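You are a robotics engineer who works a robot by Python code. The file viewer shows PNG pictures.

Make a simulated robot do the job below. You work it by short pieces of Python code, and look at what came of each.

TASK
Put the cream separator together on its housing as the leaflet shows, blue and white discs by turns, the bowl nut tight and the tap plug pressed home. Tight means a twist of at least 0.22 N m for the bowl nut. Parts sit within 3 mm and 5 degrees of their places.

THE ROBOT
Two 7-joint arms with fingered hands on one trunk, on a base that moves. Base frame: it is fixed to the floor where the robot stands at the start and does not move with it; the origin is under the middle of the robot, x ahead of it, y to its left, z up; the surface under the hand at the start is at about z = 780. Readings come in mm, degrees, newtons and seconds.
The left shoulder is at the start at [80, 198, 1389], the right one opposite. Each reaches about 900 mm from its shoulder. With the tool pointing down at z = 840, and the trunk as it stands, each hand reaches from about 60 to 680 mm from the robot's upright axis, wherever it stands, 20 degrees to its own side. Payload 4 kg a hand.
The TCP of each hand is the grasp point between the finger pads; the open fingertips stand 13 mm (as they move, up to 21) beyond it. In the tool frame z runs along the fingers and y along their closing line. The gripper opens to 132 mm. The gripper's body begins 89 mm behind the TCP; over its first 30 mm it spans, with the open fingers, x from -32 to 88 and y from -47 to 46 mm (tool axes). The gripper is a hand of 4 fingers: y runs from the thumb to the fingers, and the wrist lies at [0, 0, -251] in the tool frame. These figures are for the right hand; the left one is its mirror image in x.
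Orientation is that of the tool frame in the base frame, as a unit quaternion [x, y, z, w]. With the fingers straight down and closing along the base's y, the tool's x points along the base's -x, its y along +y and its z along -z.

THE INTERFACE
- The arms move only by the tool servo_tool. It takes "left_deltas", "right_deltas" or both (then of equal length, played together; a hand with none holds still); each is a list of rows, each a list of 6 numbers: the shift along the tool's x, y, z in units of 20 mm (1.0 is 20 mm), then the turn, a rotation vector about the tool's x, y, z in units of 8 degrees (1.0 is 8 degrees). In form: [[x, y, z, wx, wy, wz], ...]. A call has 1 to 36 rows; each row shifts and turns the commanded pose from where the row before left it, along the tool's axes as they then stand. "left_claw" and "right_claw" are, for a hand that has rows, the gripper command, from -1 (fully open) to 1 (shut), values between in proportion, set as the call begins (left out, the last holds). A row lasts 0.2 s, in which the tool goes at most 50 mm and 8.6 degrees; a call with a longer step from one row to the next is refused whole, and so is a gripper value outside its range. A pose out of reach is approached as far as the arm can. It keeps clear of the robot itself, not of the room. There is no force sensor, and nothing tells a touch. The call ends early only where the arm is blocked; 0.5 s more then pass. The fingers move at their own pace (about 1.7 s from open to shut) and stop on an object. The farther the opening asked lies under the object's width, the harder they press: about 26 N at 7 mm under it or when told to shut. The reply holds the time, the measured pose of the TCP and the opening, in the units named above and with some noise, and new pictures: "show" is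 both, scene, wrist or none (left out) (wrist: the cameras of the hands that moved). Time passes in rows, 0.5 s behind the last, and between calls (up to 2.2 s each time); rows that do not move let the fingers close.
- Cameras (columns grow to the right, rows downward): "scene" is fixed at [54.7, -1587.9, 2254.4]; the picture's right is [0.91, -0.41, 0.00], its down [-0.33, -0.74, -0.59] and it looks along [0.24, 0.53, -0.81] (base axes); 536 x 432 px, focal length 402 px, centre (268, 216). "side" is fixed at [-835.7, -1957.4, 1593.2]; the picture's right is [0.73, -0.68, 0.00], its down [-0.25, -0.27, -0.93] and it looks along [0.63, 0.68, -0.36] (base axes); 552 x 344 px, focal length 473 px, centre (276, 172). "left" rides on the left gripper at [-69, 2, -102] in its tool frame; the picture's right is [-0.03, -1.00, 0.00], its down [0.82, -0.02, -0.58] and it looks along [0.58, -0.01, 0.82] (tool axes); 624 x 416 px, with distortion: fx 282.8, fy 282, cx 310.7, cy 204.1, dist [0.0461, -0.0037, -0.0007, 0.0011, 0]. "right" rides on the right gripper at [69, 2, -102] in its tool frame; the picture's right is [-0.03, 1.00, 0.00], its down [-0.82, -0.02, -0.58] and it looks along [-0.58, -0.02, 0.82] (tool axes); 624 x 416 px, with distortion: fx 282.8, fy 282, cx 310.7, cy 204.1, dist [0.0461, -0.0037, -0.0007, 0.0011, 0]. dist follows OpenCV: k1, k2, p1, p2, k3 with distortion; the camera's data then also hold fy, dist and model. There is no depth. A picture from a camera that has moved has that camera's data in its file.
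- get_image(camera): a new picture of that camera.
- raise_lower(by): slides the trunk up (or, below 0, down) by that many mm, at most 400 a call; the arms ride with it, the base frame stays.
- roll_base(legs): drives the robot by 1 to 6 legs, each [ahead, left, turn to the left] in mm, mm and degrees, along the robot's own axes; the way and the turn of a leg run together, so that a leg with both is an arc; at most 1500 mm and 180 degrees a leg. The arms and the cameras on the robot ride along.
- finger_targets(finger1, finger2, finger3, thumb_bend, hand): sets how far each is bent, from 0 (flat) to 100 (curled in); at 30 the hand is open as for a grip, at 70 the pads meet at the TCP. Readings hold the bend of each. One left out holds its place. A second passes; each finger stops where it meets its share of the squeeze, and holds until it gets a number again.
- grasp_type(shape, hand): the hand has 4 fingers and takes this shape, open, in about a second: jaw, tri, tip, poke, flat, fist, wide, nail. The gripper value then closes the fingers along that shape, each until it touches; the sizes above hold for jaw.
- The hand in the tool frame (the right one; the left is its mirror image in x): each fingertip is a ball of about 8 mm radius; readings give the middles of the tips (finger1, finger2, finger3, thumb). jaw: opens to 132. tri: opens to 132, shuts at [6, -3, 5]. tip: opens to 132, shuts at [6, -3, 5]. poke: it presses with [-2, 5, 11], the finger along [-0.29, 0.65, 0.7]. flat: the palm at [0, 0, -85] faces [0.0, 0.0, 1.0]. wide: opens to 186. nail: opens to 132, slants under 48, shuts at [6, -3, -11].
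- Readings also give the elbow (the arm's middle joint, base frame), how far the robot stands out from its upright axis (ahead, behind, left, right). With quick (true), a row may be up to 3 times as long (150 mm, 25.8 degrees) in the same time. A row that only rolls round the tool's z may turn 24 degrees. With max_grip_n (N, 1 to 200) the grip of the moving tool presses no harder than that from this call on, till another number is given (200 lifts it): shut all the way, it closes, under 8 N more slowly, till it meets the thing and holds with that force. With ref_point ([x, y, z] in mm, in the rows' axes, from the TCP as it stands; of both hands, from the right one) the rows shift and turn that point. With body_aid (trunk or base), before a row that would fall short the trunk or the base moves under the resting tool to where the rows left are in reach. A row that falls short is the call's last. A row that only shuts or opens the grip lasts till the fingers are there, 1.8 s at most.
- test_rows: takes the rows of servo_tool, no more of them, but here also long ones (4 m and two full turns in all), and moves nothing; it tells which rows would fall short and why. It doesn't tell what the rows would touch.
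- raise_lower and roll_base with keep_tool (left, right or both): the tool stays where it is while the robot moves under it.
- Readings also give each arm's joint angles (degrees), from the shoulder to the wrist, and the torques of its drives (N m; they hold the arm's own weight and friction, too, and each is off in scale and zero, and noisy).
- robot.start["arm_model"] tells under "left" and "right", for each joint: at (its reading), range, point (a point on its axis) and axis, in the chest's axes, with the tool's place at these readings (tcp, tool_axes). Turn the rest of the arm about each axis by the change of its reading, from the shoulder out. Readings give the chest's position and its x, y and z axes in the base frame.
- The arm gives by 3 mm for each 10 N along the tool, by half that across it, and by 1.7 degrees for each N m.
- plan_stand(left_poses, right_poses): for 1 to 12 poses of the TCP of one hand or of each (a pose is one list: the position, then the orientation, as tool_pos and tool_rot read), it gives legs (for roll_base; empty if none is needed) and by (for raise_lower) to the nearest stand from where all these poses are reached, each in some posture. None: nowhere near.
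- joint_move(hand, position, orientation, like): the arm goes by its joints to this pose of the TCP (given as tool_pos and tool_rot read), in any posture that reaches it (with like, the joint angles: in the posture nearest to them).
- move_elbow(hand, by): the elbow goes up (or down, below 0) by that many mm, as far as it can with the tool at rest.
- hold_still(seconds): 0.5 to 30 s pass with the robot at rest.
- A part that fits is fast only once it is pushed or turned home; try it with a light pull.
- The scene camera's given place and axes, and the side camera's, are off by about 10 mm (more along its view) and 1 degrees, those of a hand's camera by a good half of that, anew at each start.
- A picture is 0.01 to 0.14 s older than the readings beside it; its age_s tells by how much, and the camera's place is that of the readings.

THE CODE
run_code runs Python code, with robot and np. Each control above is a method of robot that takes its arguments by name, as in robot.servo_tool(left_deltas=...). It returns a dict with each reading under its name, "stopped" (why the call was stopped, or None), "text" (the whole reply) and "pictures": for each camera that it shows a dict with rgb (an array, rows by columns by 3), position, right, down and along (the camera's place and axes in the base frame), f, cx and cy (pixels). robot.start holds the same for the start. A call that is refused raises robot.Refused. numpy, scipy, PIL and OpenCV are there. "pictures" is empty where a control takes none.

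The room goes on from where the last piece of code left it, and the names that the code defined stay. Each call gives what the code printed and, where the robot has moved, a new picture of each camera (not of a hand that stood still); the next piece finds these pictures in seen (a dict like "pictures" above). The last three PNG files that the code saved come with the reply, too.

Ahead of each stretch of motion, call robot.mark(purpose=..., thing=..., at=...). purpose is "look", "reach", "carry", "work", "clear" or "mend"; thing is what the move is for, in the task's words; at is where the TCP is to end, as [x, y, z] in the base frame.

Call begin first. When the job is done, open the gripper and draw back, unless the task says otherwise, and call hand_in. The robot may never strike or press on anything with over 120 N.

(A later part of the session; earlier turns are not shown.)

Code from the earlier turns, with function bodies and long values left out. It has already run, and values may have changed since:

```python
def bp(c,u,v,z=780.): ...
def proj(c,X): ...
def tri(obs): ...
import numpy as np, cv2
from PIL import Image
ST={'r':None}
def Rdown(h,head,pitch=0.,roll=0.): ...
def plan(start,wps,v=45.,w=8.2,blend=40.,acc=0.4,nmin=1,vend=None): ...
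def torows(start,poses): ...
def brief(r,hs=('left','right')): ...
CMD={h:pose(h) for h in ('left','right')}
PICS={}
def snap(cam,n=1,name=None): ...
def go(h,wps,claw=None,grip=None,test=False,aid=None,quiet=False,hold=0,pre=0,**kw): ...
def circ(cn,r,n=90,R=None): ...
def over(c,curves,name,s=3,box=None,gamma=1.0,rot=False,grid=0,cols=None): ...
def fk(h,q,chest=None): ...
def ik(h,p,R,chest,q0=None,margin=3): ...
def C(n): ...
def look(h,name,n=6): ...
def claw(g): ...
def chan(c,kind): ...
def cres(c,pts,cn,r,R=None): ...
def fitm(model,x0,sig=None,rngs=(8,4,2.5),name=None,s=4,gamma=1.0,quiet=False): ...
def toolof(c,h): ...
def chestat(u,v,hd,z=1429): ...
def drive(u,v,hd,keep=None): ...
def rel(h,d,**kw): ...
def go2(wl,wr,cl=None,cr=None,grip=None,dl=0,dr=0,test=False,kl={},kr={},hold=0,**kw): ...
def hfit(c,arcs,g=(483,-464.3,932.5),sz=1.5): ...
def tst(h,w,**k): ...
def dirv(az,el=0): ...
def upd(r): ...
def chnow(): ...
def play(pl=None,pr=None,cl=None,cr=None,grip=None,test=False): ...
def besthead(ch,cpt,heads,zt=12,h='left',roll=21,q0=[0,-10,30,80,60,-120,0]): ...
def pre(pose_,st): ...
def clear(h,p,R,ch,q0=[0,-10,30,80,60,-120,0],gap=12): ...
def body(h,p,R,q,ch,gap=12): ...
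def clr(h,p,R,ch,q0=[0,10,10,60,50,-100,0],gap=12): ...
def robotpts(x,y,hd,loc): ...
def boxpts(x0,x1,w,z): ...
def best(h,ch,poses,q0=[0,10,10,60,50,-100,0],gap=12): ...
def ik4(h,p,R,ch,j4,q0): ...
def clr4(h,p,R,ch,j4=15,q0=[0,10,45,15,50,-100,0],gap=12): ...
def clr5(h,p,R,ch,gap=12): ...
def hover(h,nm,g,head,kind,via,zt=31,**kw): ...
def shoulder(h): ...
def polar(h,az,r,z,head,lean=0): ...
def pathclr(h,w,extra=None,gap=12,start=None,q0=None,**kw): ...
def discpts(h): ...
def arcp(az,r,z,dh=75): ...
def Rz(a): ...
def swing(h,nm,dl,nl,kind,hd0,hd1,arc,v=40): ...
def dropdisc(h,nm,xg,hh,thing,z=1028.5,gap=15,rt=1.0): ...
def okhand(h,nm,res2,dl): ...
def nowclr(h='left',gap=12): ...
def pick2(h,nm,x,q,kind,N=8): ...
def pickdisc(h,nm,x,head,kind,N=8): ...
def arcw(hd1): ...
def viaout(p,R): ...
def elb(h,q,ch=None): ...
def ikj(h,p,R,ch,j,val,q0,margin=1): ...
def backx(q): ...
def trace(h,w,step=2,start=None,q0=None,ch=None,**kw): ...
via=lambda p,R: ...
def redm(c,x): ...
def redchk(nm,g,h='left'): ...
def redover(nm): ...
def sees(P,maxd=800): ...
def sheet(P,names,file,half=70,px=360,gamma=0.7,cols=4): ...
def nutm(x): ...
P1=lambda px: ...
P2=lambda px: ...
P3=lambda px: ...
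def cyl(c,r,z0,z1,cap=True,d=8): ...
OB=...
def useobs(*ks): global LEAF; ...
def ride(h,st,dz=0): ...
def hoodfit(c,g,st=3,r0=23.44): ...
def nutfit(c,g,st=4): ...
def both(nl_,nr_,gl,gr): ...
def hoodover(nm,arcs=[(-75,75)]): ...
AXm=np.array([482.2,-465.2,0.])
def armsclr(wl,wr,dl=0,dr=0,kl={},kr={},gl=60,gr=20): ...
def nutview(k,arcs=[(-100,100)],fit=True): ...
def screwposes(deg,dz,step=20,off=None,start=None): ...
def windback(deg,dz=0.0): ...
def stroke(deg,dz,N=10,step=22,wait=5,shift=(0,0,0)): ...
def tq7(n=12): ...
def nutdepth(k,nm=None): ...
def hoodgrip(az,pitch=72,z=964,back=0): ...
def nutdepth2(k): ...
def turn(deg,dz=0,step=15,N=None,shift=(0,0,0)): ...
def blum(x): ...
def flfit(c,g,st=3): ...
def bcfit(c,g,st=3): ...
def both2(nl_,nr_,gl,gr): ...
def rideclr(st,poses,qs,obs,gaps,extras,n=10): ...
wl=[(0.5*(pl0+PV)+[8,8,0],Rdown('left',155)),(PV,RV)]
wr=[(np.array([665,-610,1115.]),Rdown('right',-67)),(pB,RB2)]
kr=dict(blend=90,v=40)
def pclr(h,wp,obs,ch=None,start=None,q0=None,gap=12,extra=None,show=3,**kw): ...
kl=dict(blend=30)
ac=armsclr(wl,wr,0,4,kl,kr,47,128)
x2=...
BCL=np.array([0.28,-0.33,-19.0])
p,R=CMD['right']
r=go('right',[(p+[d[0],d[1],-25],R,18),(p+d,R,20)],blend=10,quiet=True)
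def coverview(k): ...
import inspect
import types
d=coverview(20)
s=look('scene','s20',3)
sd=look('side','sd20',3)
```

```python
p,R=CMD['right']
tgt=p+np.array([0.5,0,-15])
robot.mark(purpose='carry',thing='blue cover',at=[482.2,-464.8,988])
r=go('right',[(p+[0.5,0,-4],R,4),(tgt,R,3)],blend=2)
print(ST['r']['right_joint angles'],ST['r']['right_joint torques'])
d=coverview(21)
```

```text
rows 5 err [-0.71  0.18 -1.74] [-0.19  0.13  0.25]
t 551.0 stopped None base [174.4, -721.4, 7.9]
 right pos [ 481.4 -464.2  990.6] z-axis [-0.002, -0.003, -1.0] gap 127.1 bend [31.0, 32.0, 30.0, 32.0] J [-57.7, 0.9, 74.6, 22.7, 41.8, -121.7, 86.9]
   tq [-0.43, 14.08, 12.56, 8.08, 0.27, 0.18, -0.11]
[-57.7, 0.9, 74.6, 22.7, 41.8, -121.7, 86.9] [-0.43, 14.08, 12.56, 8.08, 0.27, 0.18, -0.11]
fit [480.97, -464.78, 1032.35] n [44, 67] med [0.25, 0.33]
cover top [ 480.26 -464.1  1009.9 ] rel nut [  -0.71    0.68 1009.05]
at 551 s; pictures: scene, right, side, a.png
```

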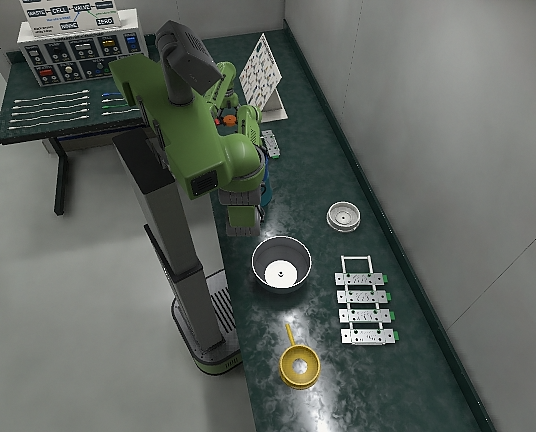

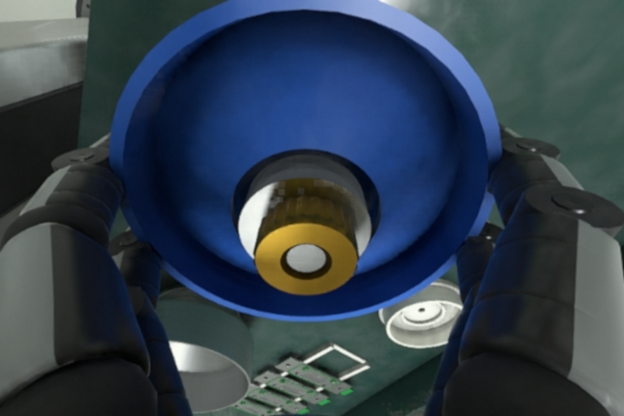

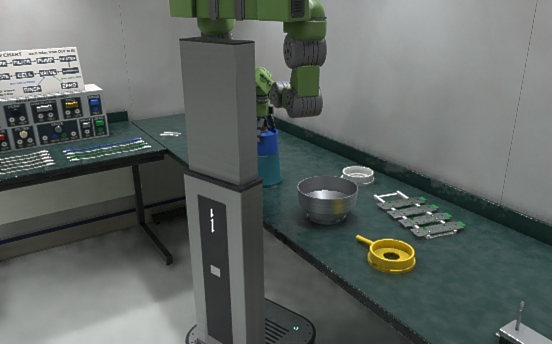

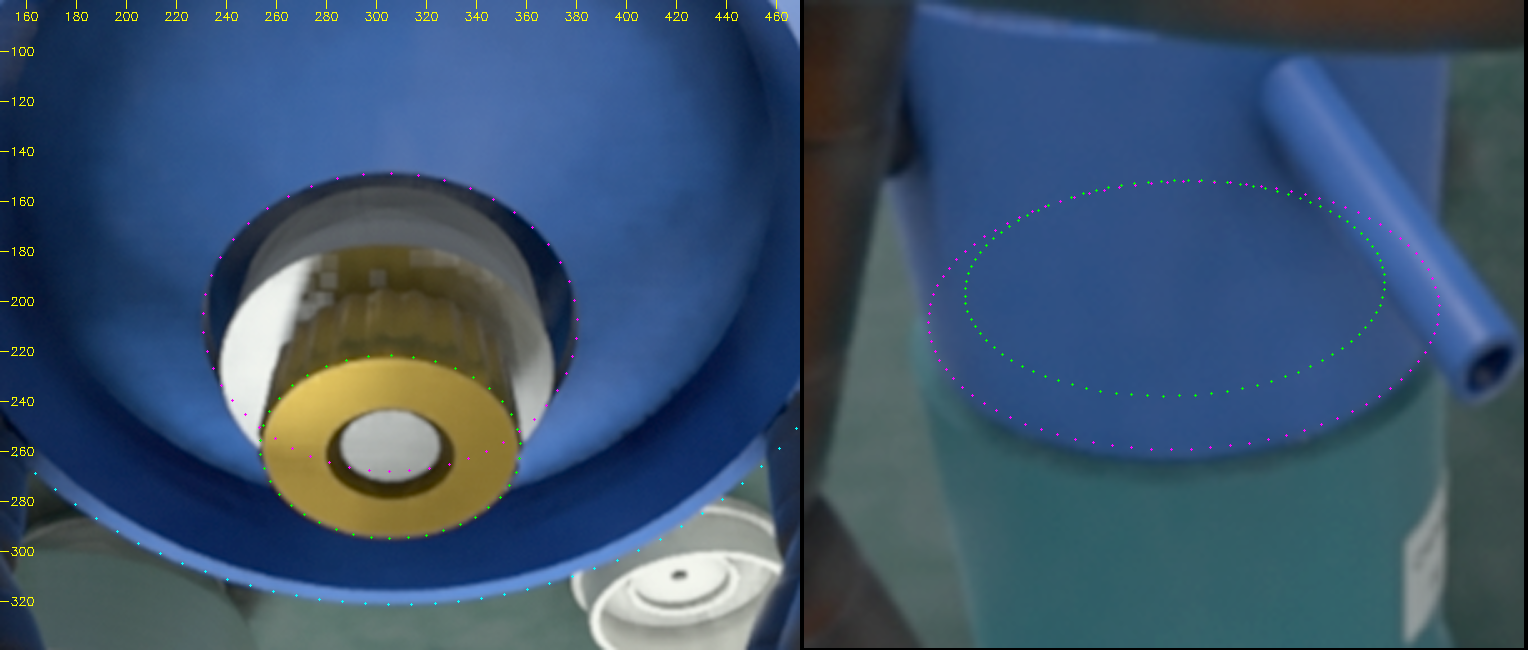

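```python
p,R=CMD['right']
r=go('right',[(p+[0.3,-0.3,-5],R,2.5)],blend=2)
d=coverview(22)
```

```text
rows 3 err [-1.01  0.08 -0.24] [-0.19  0.13  0.25]
t 552.1 stopped None base [174.4, -721.4, 7.9]
 right pos [ 481.4 -464.6  987.1] z-axis [-0.002, -0.003, -1.0] gap 127.1 bend [31.0, 32.0, 30.0, 32.0] J [-57.6, 0.7, 74.1, 23.0, 41.4, -120.9, 86.3]
   tq [-1.18, 14.63, 12.41, 8.03, 0.18, 0.08, -0.02]
fit [482.37, -464.15, 1031.82] n [44, 63] med [0.21, 0.39]
cover top [ 481.72 -463.83 1005.08] rel nut [  -0.65    0.31 1004.76]
at 552 s; pictures: scene, right, side, a.png
```

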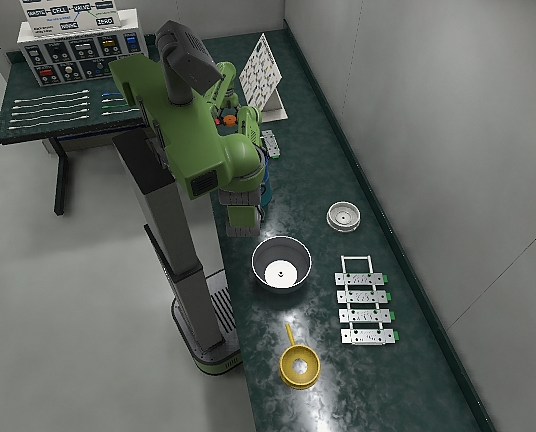

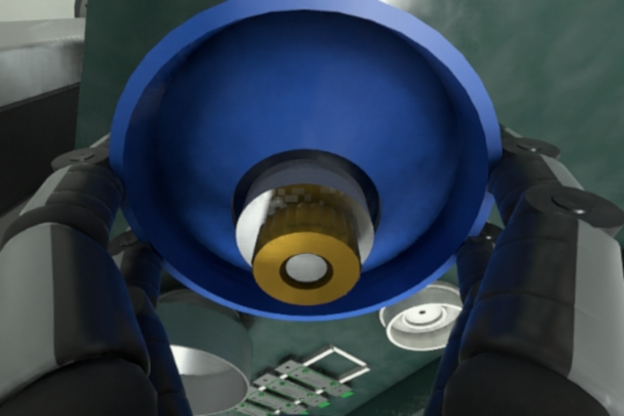

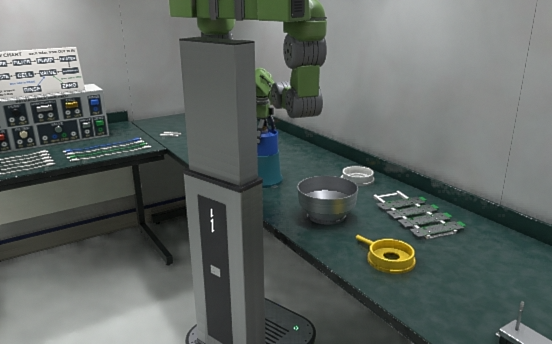

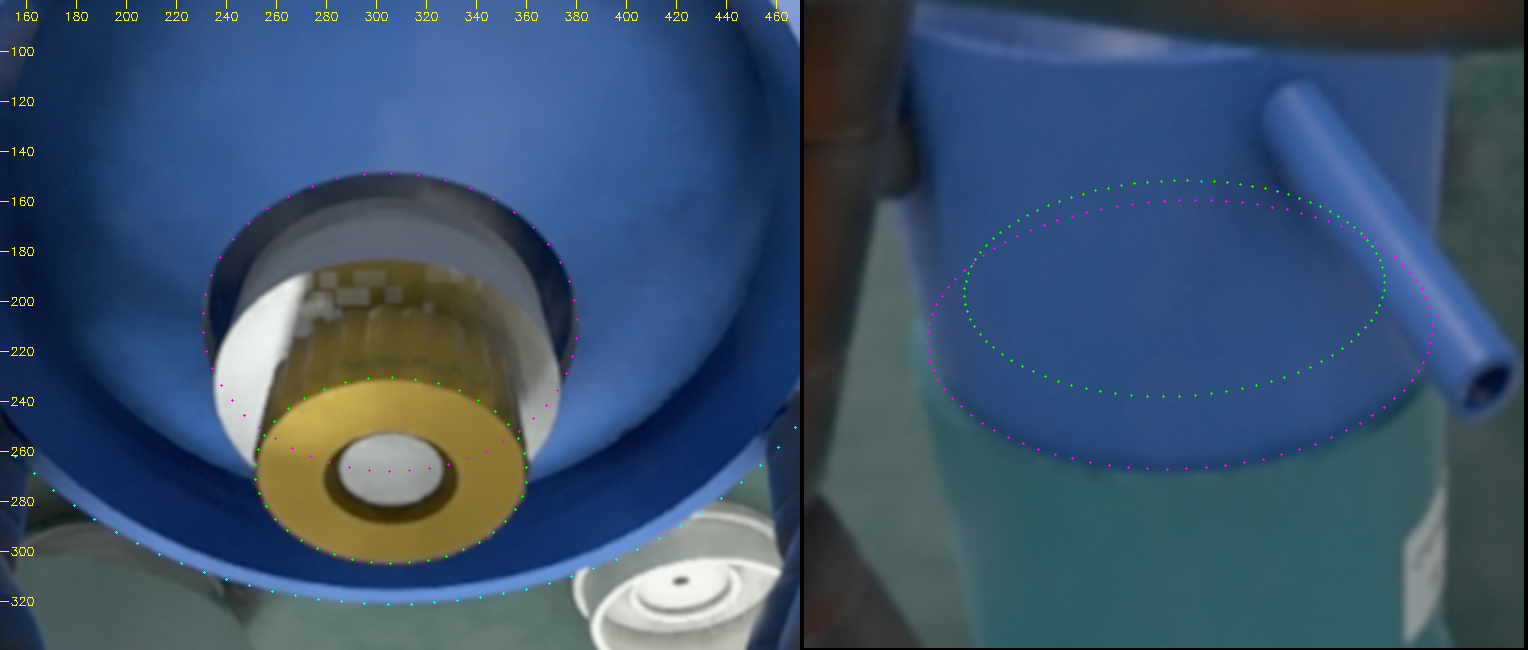

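```python
p,R=CMD['right']
r=go('right',[(p+[0,0,-4],R,2.0)],blend=2)
d=coverview(23)
```

```text
rows 2 err [-0.51  0.38  3.36] [0.07 0.09 0.25]
t 553.0 stopped None base [174.4, -721.4, 7.9]
 right pos [ 481.9 -464.3  986.7] z-axis [-0.002, 0.001, -1.0] gap 127.1 bend [31.0, 32.0, 30.0, 32.0] J [-57.5, 0.8, 73.9, 23.1, 41.3, -120.6, 86.0]
   tq [-0.27, 11.47, 10.01, 6.12, 0.1, 0.08, -0.04]
fit [481.63, -464.86, 1032.57] n [44, 63] med [0.22, 0.37]
cover top [ 481.36 -464.33 1005.4 ] rel nut [  -0.27    0.54 1004.33]
at 553 s; pictures: scene, side, a.png
```

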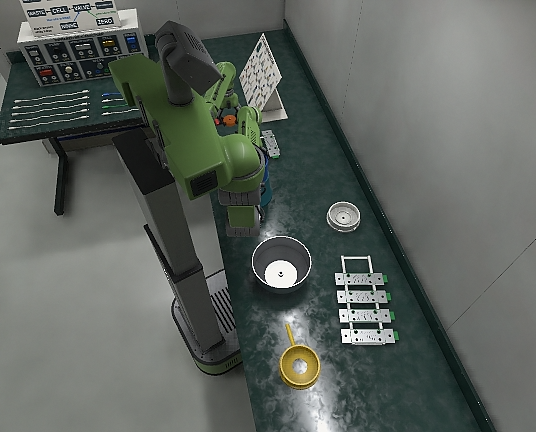

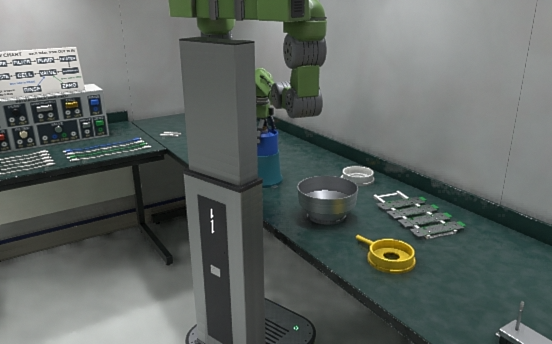

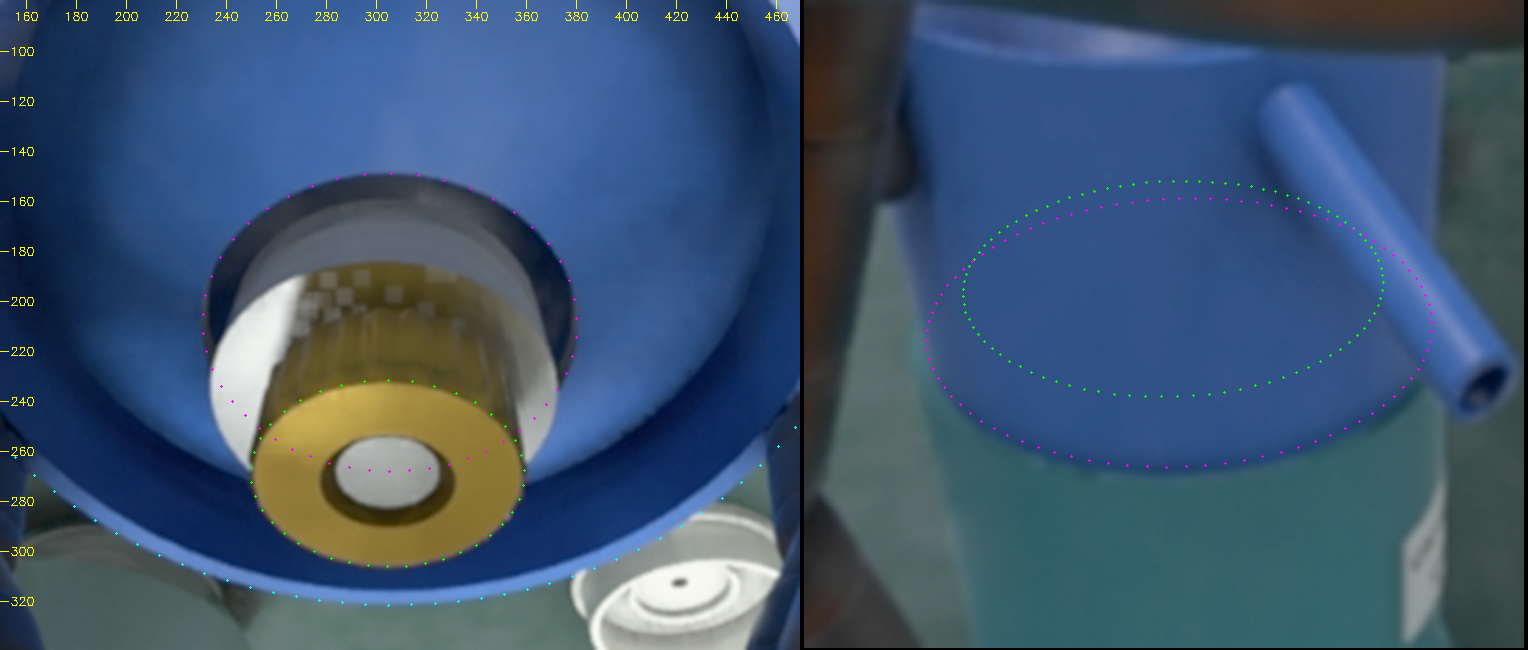

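```python
print(list(PICS.keys()))
import os,glob
print(sorted(glob.glob('*.png'),key=os.path.getmtime)[:80])
cL=C('bcL23')
def raycyl(c,u,v,cen,r):
    d=bp(c,u,v,900.)-np.array(c['position']);d/=np.linalg.norm(d);o=np.array(c['position'])
    a=d[0]**2+d[1]**2;b=2*((o[0]-cen[0])*d[0]+(o[1]-cen[1])*d[1]);cc=(o[0]-cen[0])**2+(o[1]-cen[1])**2-r*r
    t=(-b-np.sqrt(b*b-4*a*cc))/2/a;P=o+t*d
    return P,np.degrees(np.arctan2(P[1]-cen[1],P[0]-cen[0]))
print(raycyl(cL,320.9,390.4,AXm,68.2))
for rr in (120,130,140,150): print(rr,raycyl(cL,278.2,329.3,AXm,rr))
```

```text
['scene0', 'side0', 'left0', 'right0', 'leaf1', 'leaf2', 'scene1', 'side1', 'ring1', 'ring2', 'ring3', 'ring4', 'right1', 'A_r1', 'A_l1', 'base1', 'A_l2', 'scene2', 'side2', 'base2', 'base3', 'base4', 'base5', 'base6', 'h1', 'h2', 'h3', 'h4', 'h5', 'r1', 'd1', 'r2', 'r3', 'r4', 'r5', 'r6', 'r7', 'd2', 'L1', 'd3', 'L2', 'd4', 'L3', 'd5', 'b1', 'L4', 'b2', 'b3', 'b4', 'b5', 'b6', 'b7', 'side3', 'b8', 'b9', 'b10', 'b11', 'b12', 'b13', 'b14', 'b15', 'b16', 'b17', 'b18', 'b19', 'b20', 'b21', 'b22', 'd1a', 'd1b', 'd1c', 'Lx', 'd1d', 'd1e', 'd1f', 'd1g', 'd1h', 'L5', 'd1i', 'd1j', 'L6', 'd1k', 'L7', 'd1l', 'L8', 'w1a', 'w1a2', 'w1c', 'sc3', 'sd3', 'L9', 'w1d', 'w1e', 'w1f', 'w1g', 'w1h', 'w1i', 'w1j', 'w1k', 'w1l', 'w1m', 'w1n', 'w1nL', 'w1oL', 'w1pL', 'w1p', 'w1qL', 'w1q', 'w1rL', 'w1sL', 'w1tL', 'w1uL', 'w1vL', 'b2a', 'b2b', 'b2b2', 'b2b3', 'b2b4', 'b2c', 'b2d', 'sc4', 'sd4', 'B1L', 'sc5', 'sd5', 'B1R', 'wl1', 'wl12', 'wl13', 'wl14', 'wl15', 'wl2', 'wl3', 'bl1', 'bl12', 'bl13', 'bl14', 'bl2', 'bl3', 'C1L', 'wf1', 'wf12', 'wf13', 'wf14', 'wf2', 'wf3', 'bf1', 'bf12', 'bf13', 'bf14', 'bf2', 'bf3', 'wm1', 'wm12', 'wm13', 'wm14', 'wm2', 'wm3', 'rd1', 'rd2', 'rd3', 'rd4', 'rd5', 'rd6', 'rd7', 'rd8', 'E_R', 'E_L', 'ho1',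 'nu1', 'ho2', 'nu2', 'ho3', 'nu3', 'ho4', 'nu4', 'ho5', 'nu5', 'ho6', 'ho7', 'ho8', 'ho9', 'ho10', 'nL1', 'nu6', 'nR1', 'nL2', 'nR2', 'nL3', 'nR3', 'nL4', 'nR4', 'nL5', 'nR5', 'nL6', 'nR6', 'nL7', 'nR7', 'nL8', 'nR8', 'nL9', 'nR9', 'nL10', 'nR10', 'nL11', 'nR11', 'nL12', 'nR12', 'nL13', 'nR13', 'nL14', 'nR14', 'hg1', 'nL15', 'nR15', 'nR16', 'nL16', 'nR17', 'nL17', 'nR18', 'nL18', 'nR19', 'nL19', 'nR20', 'nL20', 'nL21', 'nR21', 'nL22', 'nR22', 'nL23', 'nR24', 'nR25', 'nR26', 'nR27', 'bowlR', 'D_R', 'fl1', 'bc1', 'fl2', 'bc2', 'fl3', 'bc3', 'fl4', 'bc4', 'fl5', 'bc5', 'Y_L', 'Y_R', 'bcL1', 'bc6', 'bcL2', 'bcR2', 'bcL20', 'bcR20', 's20', 'sd20', 'bcL21', 'bcR21', 'bcL22', 'bcR22', 'bcL23', 'bcR23']
['b.png', 'c.png', 'a.png']
(array([ 459.34, -400.95,  994.42]), np.float64(109.58814758838125))
120 (array([ 426.8 , -358.75,  957.86]), np.float64(117.49545268574876))
130 (array([ 430.93, -345.74,  965.83]), np.float64(113.22587426326187))
140 (array([ 434.83, -333.46,  973.35]), np.float64(109.77518703350704))
150 (array([ 438.57, -321.68,  980.56]), np.float64(106.9088234268944))
at 553 s; pictures: none, as the robot has not moved
```

```python
for n,f in (('leaf1','a.png'),('leaf2','b.png')):
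    c=C(n);im=np.asarray(c['rgb'],np.uint8)
    Image.fromarray(im).resize((im.shape[1]*5//2,im.shape[0]*5//2),Image.LANCZOS).save(f)
    print(n,c['position'],c['along'])
```

```text
leaf1 [ 562.65  165.72 1059.37] [ 0.83 -0.15 -0.54]
leaf2 [ 547.48  325.64 1050.2 ] [ 0.82 -0.1  -0.56]
at 553 s; pictures: a.png, b.png
```

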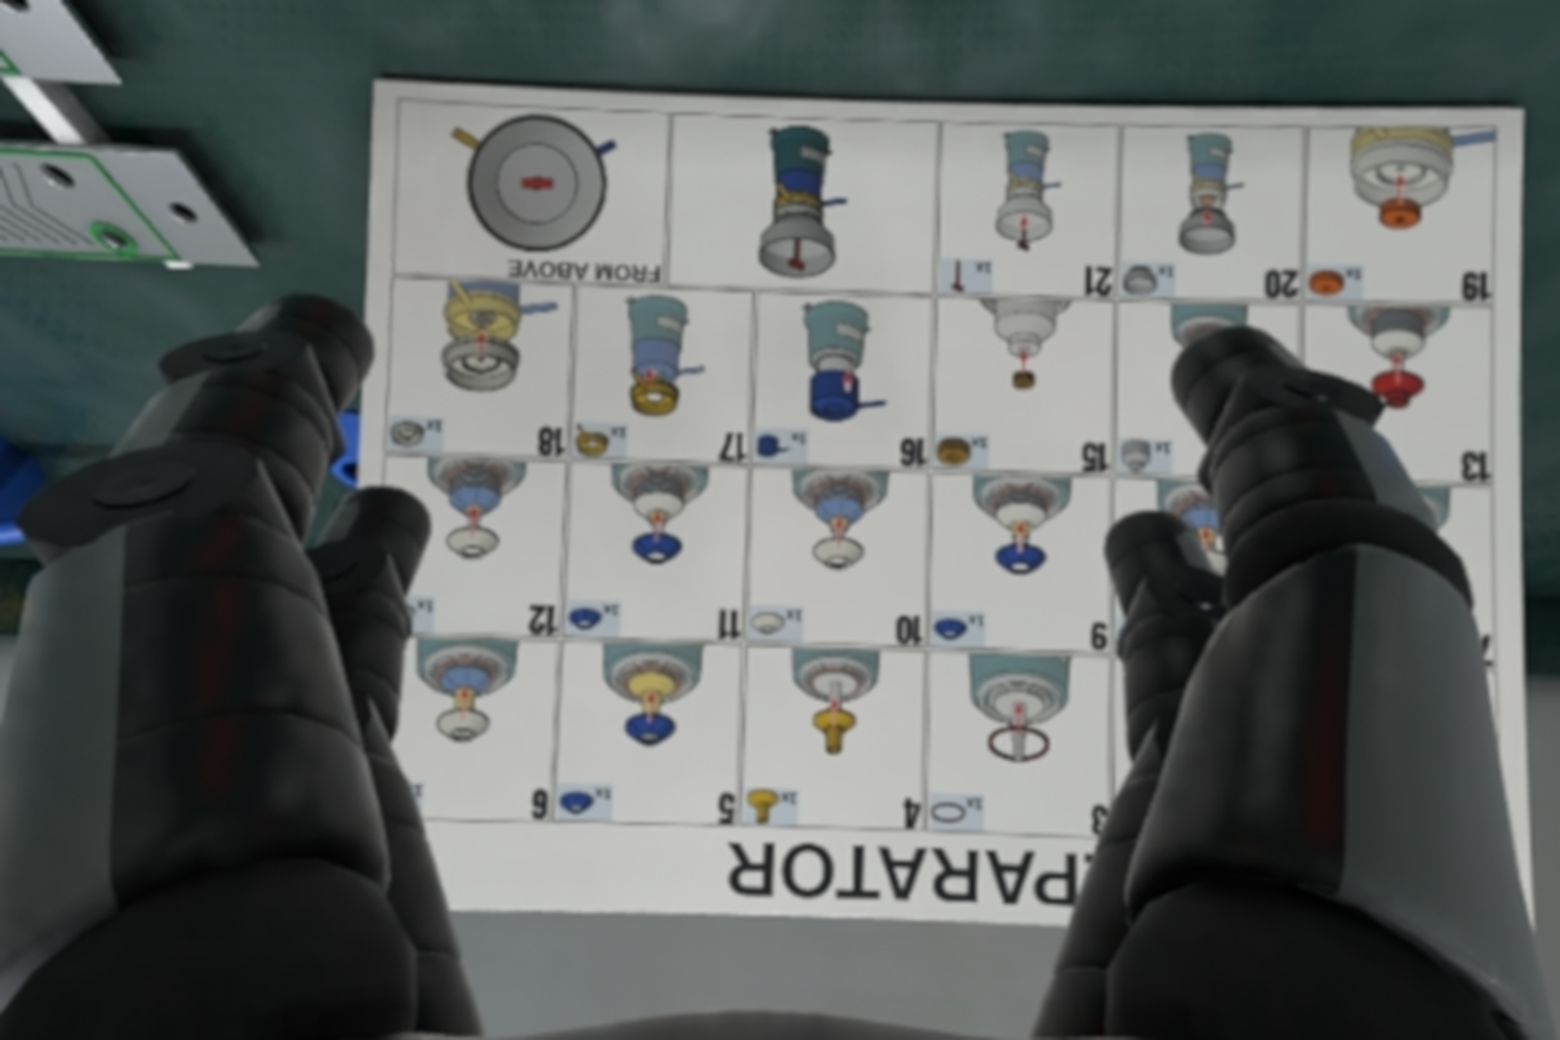

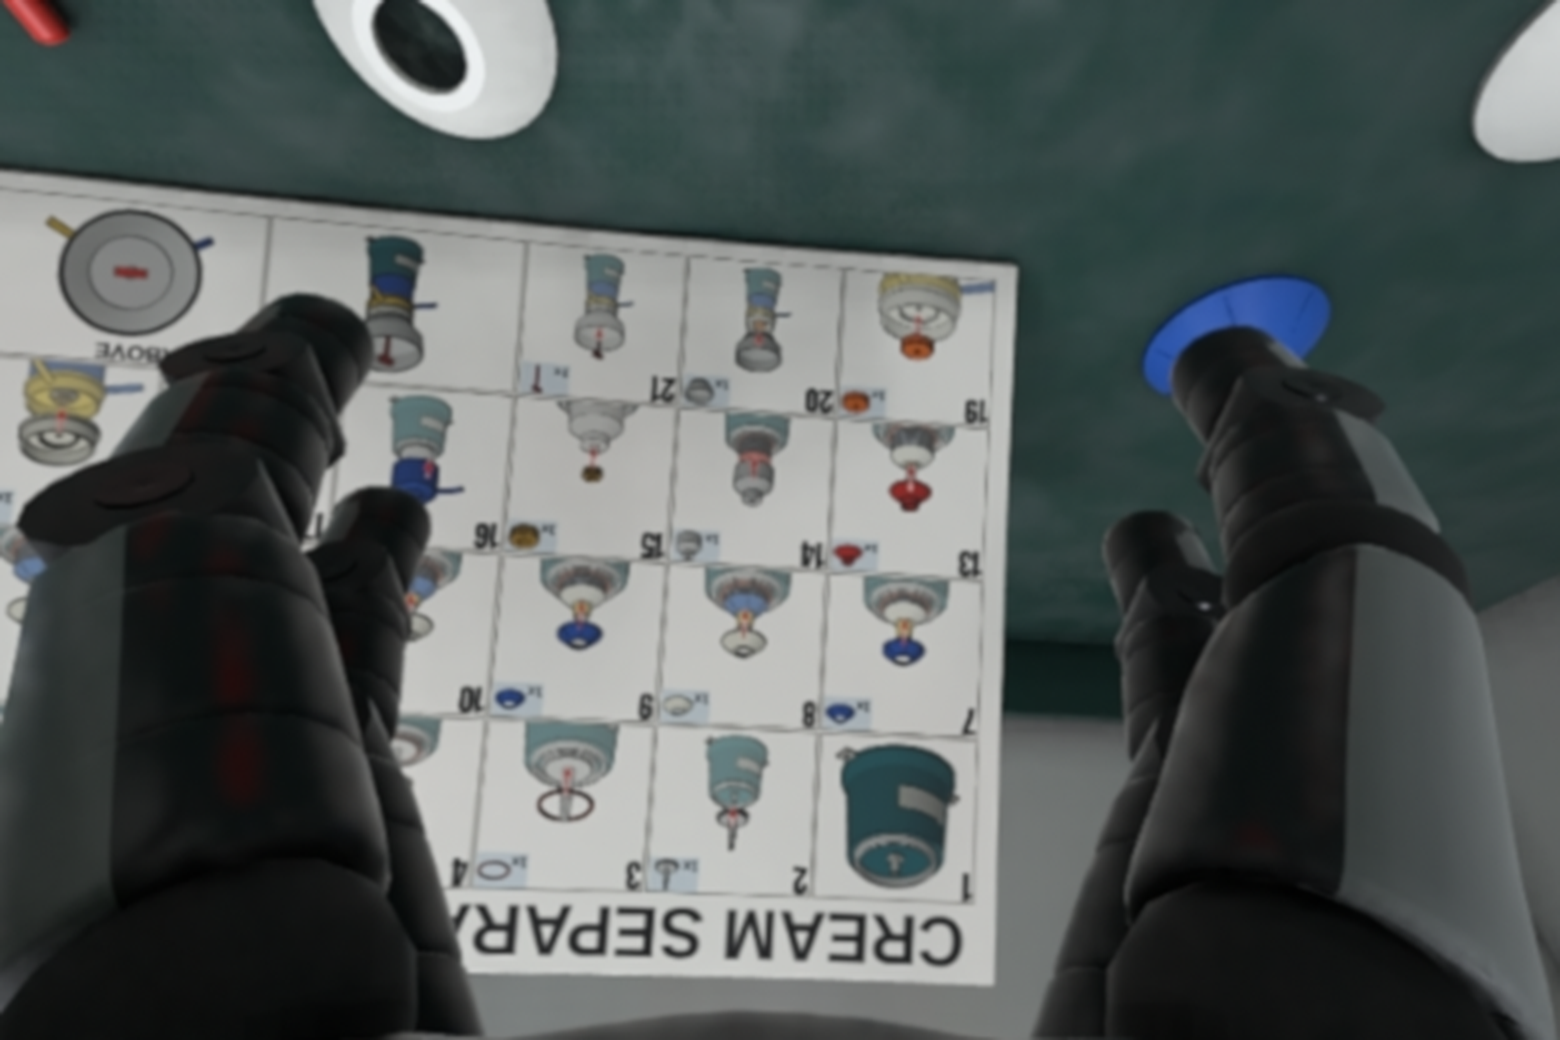

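```python
def undist_img(c,s=4):
    im=np.asarray(c['rgb'],np.uint8)
    K=np.array([[282.8,0,310.7],[0,282,204.1],[0,0,1]]);D=np.array([0.0461,-0.0037,-0.0007,0.0011,0])
    K2=K.copy();K2[:2]*=s;K2[0,2]+=(s-1)/2;K2[1,2]+=(s-1)/2
    m1,m2=cv2.initUndistortRectifyMap(K,D,None,K2,(624*s,416*s),cv2.CV_32FC1)
    return cv2.remap(im,m1,m2,cv2.INTER_CUBIC),K,D,K2
im,K,D,K2=undist_img(C('leaf1'))
def und(pts):
    p=(np.array(pts,float)+.5)/2.5-.5
    return cv2.undistortPoints(p[:,None,:],K,D,P=K2)[:,0]
# outer grid corners: bottom-right, bottom-left, and top row line
src=und([(398,99),(1497,128),(1113,654),(557,640)])
# grid coords (x to right in upright leaflet; cells of 100) : bottom right (600,400), bottom-left (0,400), (200,100),(500,100)
dst=np.array([(600,400),(0,400),(200,100),(500,100)],float)
S=5
Hm=cv2.getPerspectiveTransform(src.astype(np.float32),((dst-[280,190])*S).astype(np.float32))
out=cv2.warpPerspective(im,Hm,(330*S,220*S),flags=cv2.INTER_CUBIC)
Image.fromarray(out).save('a.png')
os.remove('b.png');os.remove('c.png')
```

```text
at 553 s; pictures: a.png
```

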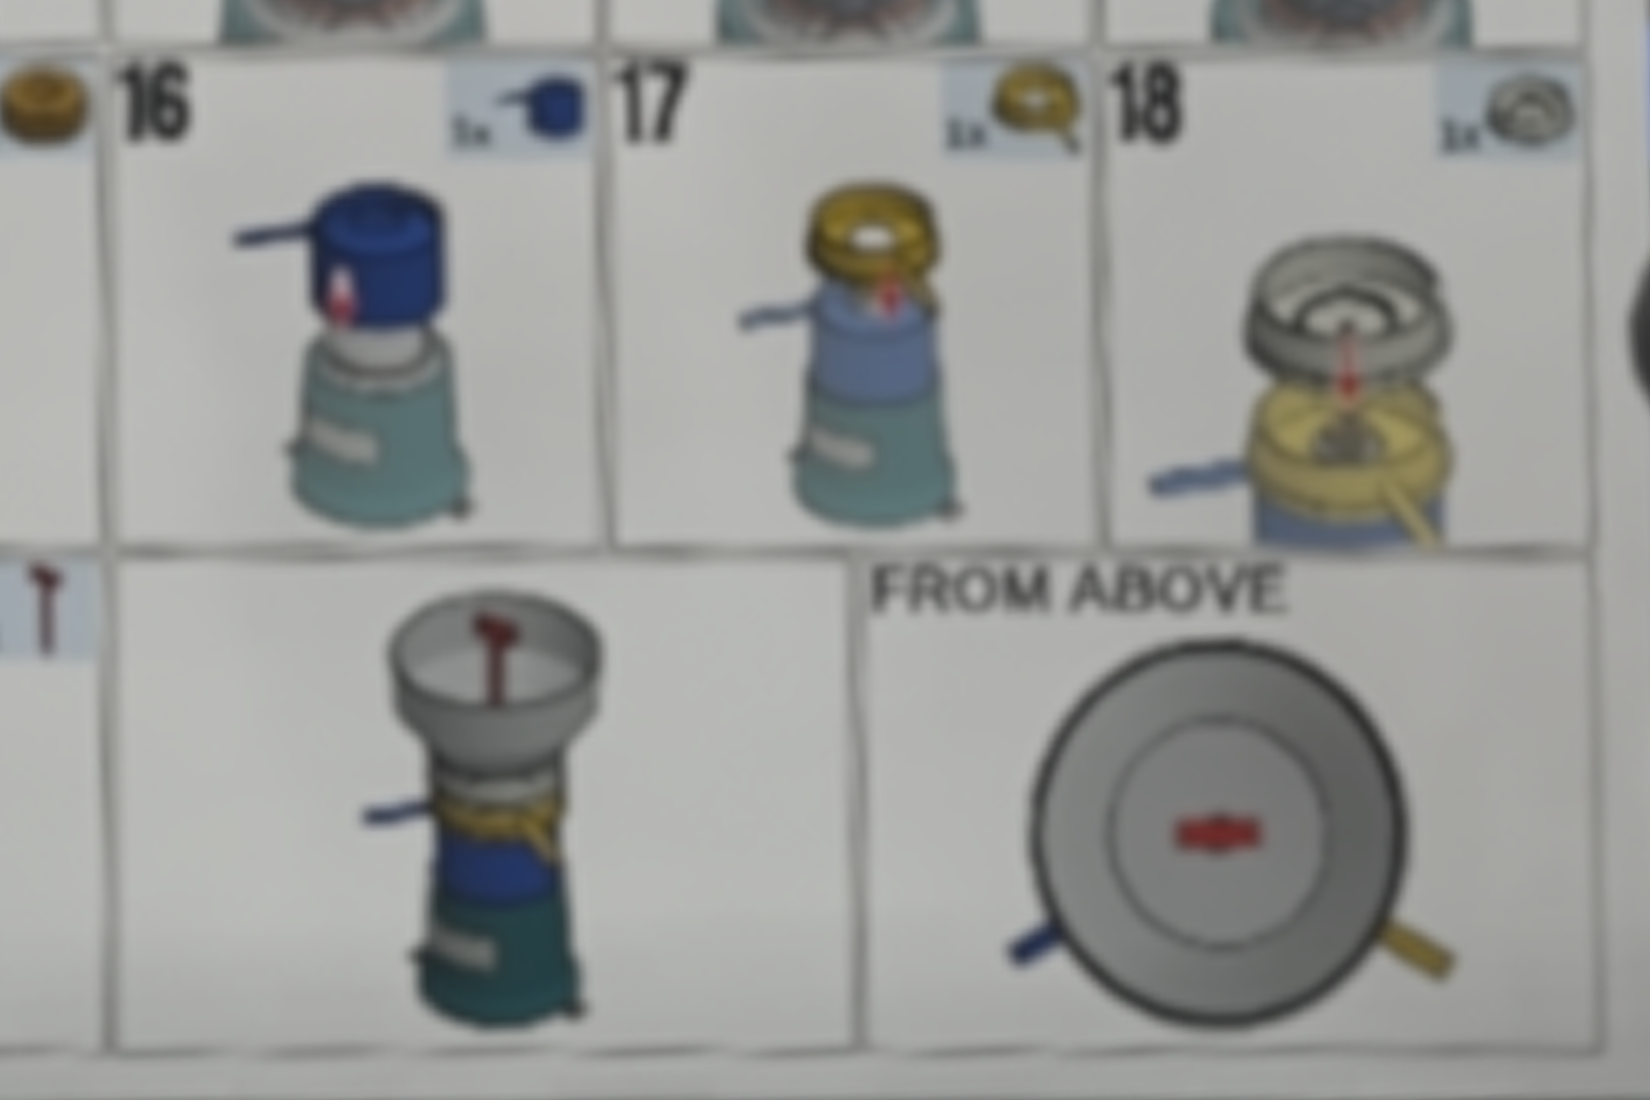

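```python
s=look('scene','s21',8); sd=look('side','sd21',8)
i1=over(s,[],None,10,(268,315,332,395),1.0,grid=10)
i2=over(sd,[],None,10,(348,220,428,285),1.0,grid=10)
H=max(i1.shape[0],i2.shape[0]);Image.fromarray(np.hstack([np.pad(i,((0,H-i.shape[0]),(0,4),(0,0))) for i in(i1,i2)])).save('a.png')
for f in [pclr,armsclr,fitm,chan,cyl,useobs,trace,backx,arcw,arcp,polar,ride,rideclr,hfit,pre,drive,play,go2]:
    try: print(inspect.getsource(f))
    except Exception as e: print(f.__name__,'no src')
print(OB.keys())
```

```text
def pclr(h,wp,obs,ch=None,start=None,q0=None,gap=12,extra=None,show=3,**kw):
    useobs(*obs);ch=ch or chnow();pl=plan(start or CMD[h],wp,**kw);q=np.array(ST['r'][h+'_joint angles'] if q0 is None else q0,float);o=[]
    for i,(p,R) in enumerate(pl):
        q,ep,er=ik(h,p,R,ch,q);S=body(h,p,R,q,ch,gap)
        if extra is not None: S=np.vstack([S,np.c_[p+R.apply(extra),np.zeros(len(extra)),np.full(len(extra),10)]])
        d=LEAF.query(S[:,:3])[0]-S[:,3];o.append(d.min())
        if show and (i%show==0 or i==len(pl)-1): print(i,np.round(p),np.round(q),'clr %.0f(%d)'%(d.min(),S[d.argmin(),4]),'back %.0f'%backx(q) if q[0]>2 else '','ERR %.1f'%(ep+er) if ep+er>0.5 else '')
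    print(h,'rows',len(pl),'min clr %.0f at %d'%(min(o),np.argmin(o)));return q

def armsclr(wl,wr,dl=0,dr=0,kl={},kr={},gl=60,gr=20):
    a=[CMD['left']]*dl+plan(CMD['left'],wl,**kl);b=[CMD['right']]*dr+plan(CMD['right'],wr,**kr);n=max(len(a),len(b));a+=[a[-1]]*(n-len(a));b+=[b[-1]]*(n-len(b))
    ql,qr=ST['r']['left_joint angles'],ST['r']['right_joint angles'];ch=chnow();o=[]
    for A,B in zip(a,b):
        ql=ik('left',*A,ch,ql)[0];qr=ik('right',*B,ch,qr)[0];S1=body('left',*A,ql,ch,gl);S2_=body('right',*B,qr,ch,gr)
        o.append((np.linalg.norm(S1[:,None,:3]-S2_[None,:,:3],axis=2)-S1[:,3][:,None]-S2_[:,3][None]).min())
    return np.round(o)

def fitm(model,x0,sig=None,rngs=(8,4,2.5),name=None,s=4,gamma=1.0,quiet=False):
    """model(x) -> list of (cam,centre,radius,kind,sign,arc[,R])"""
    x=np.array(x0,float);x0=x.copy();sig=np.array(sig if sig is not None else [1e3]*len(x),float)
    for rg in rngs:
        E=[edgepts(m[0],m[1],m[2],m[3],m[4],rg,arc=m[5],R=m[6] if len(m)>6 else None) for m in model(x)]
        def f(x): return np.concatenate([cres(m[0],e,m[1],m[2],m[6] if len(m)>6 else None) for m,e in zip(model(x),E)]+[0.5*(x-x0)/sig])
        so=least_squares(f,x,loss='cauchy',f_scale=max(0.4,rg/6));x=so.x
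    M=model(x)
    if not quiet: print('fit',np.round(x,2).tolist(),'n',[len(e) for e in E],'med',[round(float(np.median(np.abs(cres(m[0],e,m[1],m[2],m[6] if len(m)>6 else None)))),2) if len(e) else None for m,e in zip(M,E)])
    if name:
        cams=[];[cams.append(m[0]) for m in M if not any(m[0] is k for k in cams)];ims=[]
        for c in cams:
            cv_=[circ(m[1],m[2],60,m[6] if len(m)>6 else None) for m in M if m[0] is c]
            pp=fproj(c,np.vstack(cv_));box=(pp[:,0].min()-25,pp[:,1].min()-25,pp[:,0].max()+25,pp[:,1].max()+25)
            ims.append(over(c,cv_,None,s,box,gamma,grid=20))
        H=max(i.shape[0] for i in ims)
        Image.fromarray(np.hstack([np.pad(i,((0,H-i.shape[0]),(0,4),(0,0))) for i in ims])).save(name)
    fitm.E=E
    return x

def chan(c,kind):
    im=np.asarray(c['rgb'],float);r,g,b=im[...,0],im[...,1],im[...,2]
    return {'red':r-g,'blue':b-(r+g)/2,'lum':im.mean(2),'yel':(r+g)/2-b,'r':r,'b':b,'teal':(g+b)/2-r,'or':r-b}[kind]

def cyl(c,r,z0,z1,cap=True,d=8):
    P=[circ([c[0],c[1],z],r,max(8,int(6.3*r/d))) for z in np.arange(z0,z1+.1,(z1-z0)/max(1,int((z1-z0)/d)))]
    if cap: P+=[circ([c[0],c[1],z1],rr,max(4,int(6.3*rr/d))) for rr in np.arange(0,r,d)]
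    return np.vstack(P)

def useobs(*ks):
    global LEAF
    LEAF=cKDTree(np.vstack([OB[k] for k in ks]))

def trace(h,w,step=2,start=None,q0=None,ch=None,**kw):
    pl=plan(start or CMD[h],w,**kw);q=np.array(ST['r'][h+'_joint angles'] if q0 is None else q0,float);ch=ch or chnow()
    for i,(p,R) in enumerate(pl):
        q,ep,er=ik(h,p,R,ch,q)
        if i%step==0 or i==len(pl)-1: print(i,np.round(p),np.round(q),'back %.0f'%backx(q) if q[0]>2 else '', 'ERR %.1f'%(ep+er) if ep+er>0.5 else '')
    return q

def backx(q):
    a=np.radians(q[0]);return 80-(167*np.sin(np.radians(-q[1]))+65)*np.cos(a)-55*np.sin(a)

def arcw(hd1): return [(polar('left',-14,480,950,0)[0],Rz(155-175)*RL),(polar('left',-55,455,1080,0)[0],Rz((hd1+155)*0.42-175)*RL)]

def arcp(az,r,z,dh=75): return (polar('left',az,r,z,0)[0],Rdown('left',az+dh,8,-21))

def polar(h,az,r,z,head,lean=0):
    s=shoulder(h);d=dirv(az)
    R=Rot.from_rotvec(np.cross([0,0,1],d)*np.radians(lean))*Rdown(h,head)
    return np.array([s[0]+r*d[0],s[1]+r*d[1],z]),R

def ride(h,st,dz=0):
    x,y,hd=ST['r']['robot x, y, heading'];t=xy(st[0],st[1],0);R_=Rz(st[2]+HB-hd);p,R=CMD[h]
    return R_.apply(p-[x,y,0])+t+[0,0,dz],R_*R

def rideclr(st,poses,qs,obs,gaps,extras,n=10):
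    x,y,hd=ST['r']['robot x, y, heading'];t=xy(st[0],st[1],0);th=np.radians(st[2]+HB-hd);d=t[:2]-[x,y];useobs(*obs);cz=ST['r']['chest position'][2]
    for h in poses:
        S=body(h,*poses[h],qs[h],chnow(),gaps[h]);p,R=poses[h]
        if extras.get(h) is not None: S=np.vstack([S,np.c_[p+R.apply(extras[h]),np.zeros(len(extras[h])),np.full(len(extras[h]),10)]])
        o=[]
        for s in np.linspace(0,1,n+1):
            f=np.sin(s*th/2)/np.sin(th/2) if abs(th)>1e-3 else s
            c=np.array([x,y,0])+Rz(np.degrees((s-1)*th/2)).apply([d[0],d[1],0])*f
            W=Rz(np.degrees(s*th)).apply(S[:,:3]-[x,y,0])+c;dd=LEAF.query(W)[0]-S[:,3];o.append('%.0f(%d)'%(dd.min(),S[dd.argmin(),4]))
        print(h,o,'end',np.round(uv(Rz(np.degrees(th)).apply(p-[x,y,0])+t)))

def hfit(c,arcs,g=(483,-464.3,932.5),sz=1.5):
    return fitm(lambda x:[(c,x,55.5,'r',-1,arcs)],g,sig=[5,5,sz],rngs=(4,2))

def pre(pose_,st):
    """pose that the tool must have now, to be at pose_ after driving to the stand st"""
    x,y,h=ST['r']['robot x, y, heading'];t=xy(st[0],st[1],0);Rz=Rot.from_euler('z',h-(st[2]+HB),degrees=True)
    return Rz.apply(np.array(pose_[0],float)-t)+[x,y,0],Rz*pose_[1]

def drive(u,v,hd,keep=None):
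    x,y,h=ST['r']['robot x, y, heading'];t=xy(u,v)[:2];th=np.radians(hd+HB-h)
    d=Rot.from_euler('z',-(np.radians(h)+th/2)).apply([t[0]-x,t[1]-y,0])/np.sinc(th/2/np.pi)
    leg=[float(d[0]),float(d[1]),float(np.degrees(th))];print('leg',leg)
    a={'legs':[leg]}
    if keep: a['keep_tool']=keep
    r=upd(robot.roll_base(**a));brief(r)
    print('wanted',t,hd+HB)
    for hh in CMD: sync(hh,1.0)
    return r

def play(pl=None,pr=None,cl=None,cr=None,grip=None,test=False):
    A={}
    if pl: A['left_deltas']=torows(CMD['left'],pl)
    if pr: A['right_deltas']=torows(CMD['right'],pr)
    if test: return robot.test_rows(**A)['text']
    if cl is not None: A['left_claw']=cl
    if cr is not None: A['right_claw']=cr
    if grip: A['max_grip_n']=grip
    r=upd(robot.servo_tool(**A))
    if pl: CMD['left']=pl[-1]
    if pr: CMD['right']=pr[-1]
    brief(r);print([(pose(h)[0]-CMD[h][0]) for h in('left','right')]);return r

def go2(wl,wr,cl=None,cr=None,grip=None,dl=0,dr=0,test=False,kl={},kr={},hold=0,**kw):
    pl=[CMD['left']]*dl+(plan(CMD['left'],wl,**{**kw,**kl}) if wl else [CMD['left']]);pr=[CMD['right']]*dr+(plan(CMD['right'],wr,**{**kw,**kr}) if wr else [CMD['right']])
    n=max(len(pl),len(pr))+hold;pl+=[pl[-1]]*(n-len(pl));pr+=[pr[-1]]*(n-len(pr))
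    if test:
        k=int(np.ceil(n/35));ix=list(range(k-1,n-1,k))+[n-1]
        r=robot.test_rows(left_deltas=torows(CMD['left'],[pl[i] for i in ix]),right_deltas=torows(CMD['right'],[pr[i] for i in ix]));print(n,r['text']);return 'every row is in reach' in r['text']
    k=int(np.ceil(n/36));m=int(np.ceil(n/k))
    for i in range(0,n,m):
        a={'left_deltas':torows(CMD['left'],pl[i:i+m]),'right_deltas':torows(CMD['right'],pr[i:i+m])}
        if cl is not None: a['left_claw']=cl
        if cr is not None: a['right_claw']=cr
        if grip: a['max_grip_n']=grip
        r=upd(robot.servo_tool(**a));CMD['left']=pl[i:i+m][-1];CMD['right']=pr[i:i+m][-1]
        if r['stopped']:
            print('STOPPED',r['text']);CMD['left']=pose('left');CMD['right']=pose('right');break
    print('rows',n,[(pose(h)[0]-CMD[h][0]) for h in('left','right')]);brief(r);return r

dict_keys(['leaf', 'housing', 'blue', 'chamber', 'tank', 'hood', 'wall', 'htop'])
at 553 s; pictures: a.png
```

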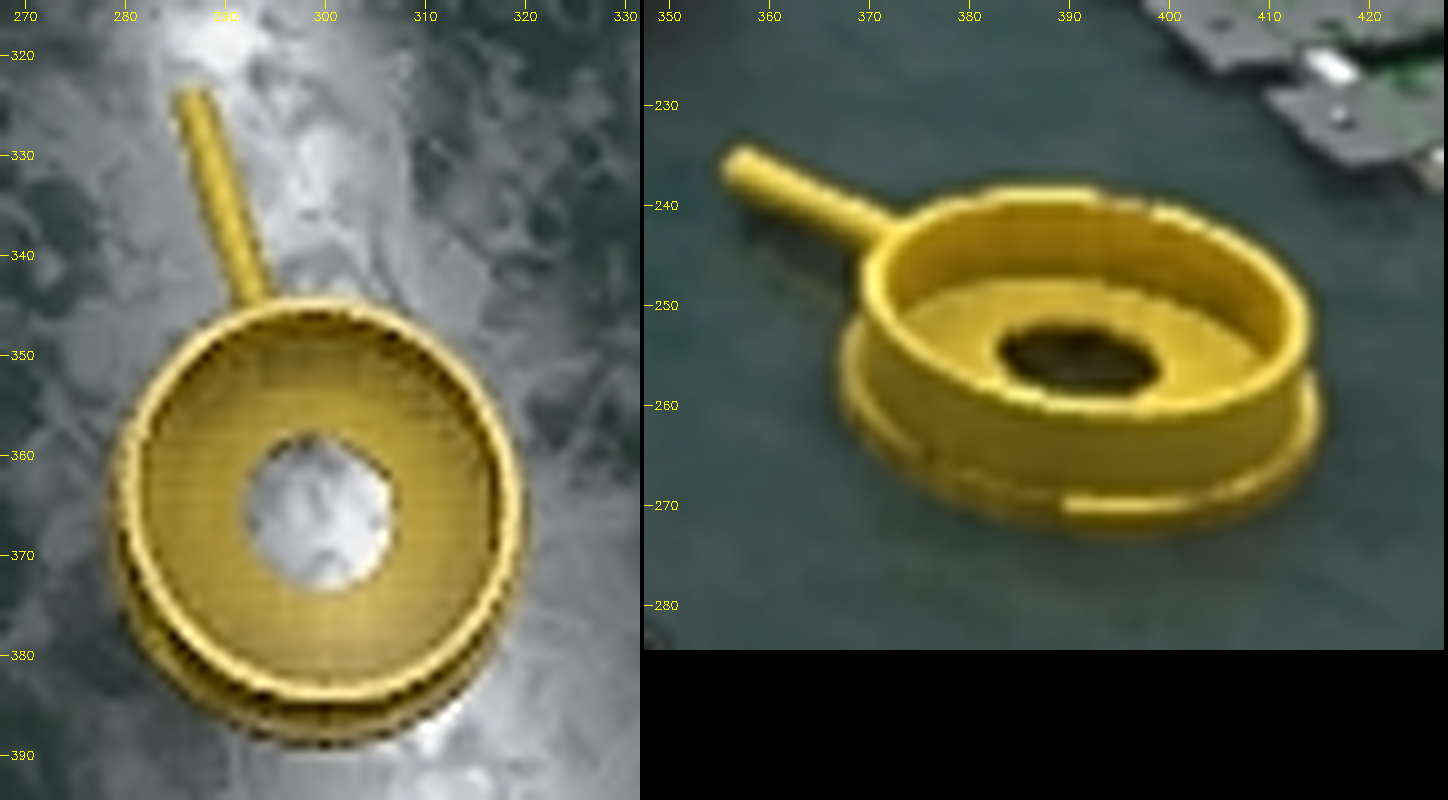

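```python
try:
    print(tri([(s,299.8,364.5),(sd,391.5,249.3)]));print(tri([(s,286.7,323.3),(sd,356.5,235.5)]))
except Exception as e: print(e)
a=bp(s,299.8,364.5,820);b=bp(s,286.7,323.3,800);print(a,b,np.degrees(np.arctan2(*(b-a)[1::-1])),np.linalg.norm((b-a)[:2]))
print(np.linalg.norm(bp(s,279.5,363,820)-bp(s,320,366,820)))
print(bp(s,*((np.array([687,432])+.5)/2-.5),820))
print(s['position'],PICS['s21']['position'])
print(shoulder('right'),shoulder('left'))
```

```text
(obs)
(array([  320.96, -1260.01,   818.82]), [array([-0.4, -0.3]), array([0.5, 0.2])])
(array([  349.16, -1100.64,   793.71]), [array([-0.2, -0.2]), array([0.3, 0.1])])
[  321.46 -1261.78   820.  ] [  348.42 -1103.8    800.  ] 80.31439522490811 160.26299344920253
139.77857582039104
[ 782.95 -772.67  820.  ]
[   57.57 -1584.64  2245.46] [   54.7 -1587.9  2254.4]
[ 277.14 -900.69 1412.1 ] [ 222.75 -509.4  1411.9 ]
at 553 s; pictures: none, as the robot has not moved
```

```python
YC=np.array([321.,-1261,819.5])
def spout(c,az,r0,r1,z0,z1):
    d=dirv(az);P=[]
    for t in np.linspace(0,1,14):
        q=np.array([c[0],c[1],0])+d*(r0+(r1-r0)*t)+[0,0,z0+(z1-z0)*t]
        n=np.cross(d,[0,0,1]);P+=[q+n*6,q-n*6,q+[0,0,6],q-[0,0,6]]
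    return np.array(P)
OB['bluec']=np.vstack([cyl(AXm,68.2,920,1005),cyl(AXm,16.3,1005,1031.5),spout(AXm,109.7,68,142,994,972)])
OB['yellow']=np.vstack([cyl(YC,70,780,820),spout(YC,80,68,161,805,794)])
p,R=CMD['right']
wp=[(np.array([p[0],p[1],1062]),R,30),
    polar('right',30,480,1066,-78),polar('right',-15,465,1020,-88),polar('right',-52,425,955,-97),(np.array([329,-1225,885.]),Rdown('right',-100))]
pclr('right',wp,['bluec','tank','chamber','wall','yellow'],gap=160,show=2,blend=45)
print(armsclr([CMD['left']],wp,gl=46,gr=160,kr=dict(blend=45)))
print(tst('right',wp,blend=45))
```

```text
0 [ 482. -465.  994.] [ -57.    1.   74.   23.   42. -122.   87.] clr 8(9)  
2 [ 491. -473. 1051.] [ -56.    1.   78.   27.   51. -136.   95.] clr 35(9)  
4 [ 552. -529. 1063.] [ -46.   -4.   84.   28.   54. -139.   90.] clr 45(9)  
6 [ 617. -590. 1065.] [ -35.   -4.   85.   27.   53. -139.   81.] clr 79(9)  
8 [ 679. -652. 1065.] [ -24.   -0.   84.   24.   52. -137.   71.] clr 149(9)  
10 [ 700. -737. 1056.] [ -13.   -7.   87.   27.   51. -137.   63.] clr 181(9)  
12 [ 708. -824. 1045.] [  -2.  -13.   89.   30.   51. -135.   53.] clr 156(9)  
14 [ 716. -912. 1034.] [   9.  -13.   87.   30.   49. -133.   43.] clr 131(9) back -29 
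16 [ 722. -999. 1022.] [  20.   -7.   81.   31.   48. -132.   33.] clr 108(9) back -19 
18 [  680. -1073.  1004.] [  31.  -13.   81.   34.   47. -130.   24.] clr 135(9) back -35 
20 [  624. -1139.   984.] [  42.  -18.   81.   38.   45. -127.   14.] clr 144(9) back -44 
22 [  567. -1204.   965.] [  54.  -18.   78.   39.   43. -124.    2.] clr 159(9) back -33 
24 [  491. -1233.   939.] [  65.  -24.   78.   44.   41. -120.   -9.] clr 106(9) back -26 
26 [  407. -1229.   911.] [  76.  -34.   77.   52.   39. -116.  -21.] clr 77(9) back -11 
28 [  339. -1226.   888.] [  87.  -38.   75.   55.   36. -112.  -33.] clr 55(9) back 17 
29 [  329. -1225.   885.] [  89.  -39.   74.   56.   36. -111.  -35.] clr 54(9) back 22 
right rows 30 min clr 8 at 0
[ 76.  73.  65.  97. 140. 179. 194. 208. 220. 229. 234. 237. 236. 233. 229. 228. 228. 225. 216. 207. 200. 195. 193. 188. 173. 157. 144. 137. 135. 134.]
30 rows: every row is in reach
at 553 s; pictures: scene, side
```

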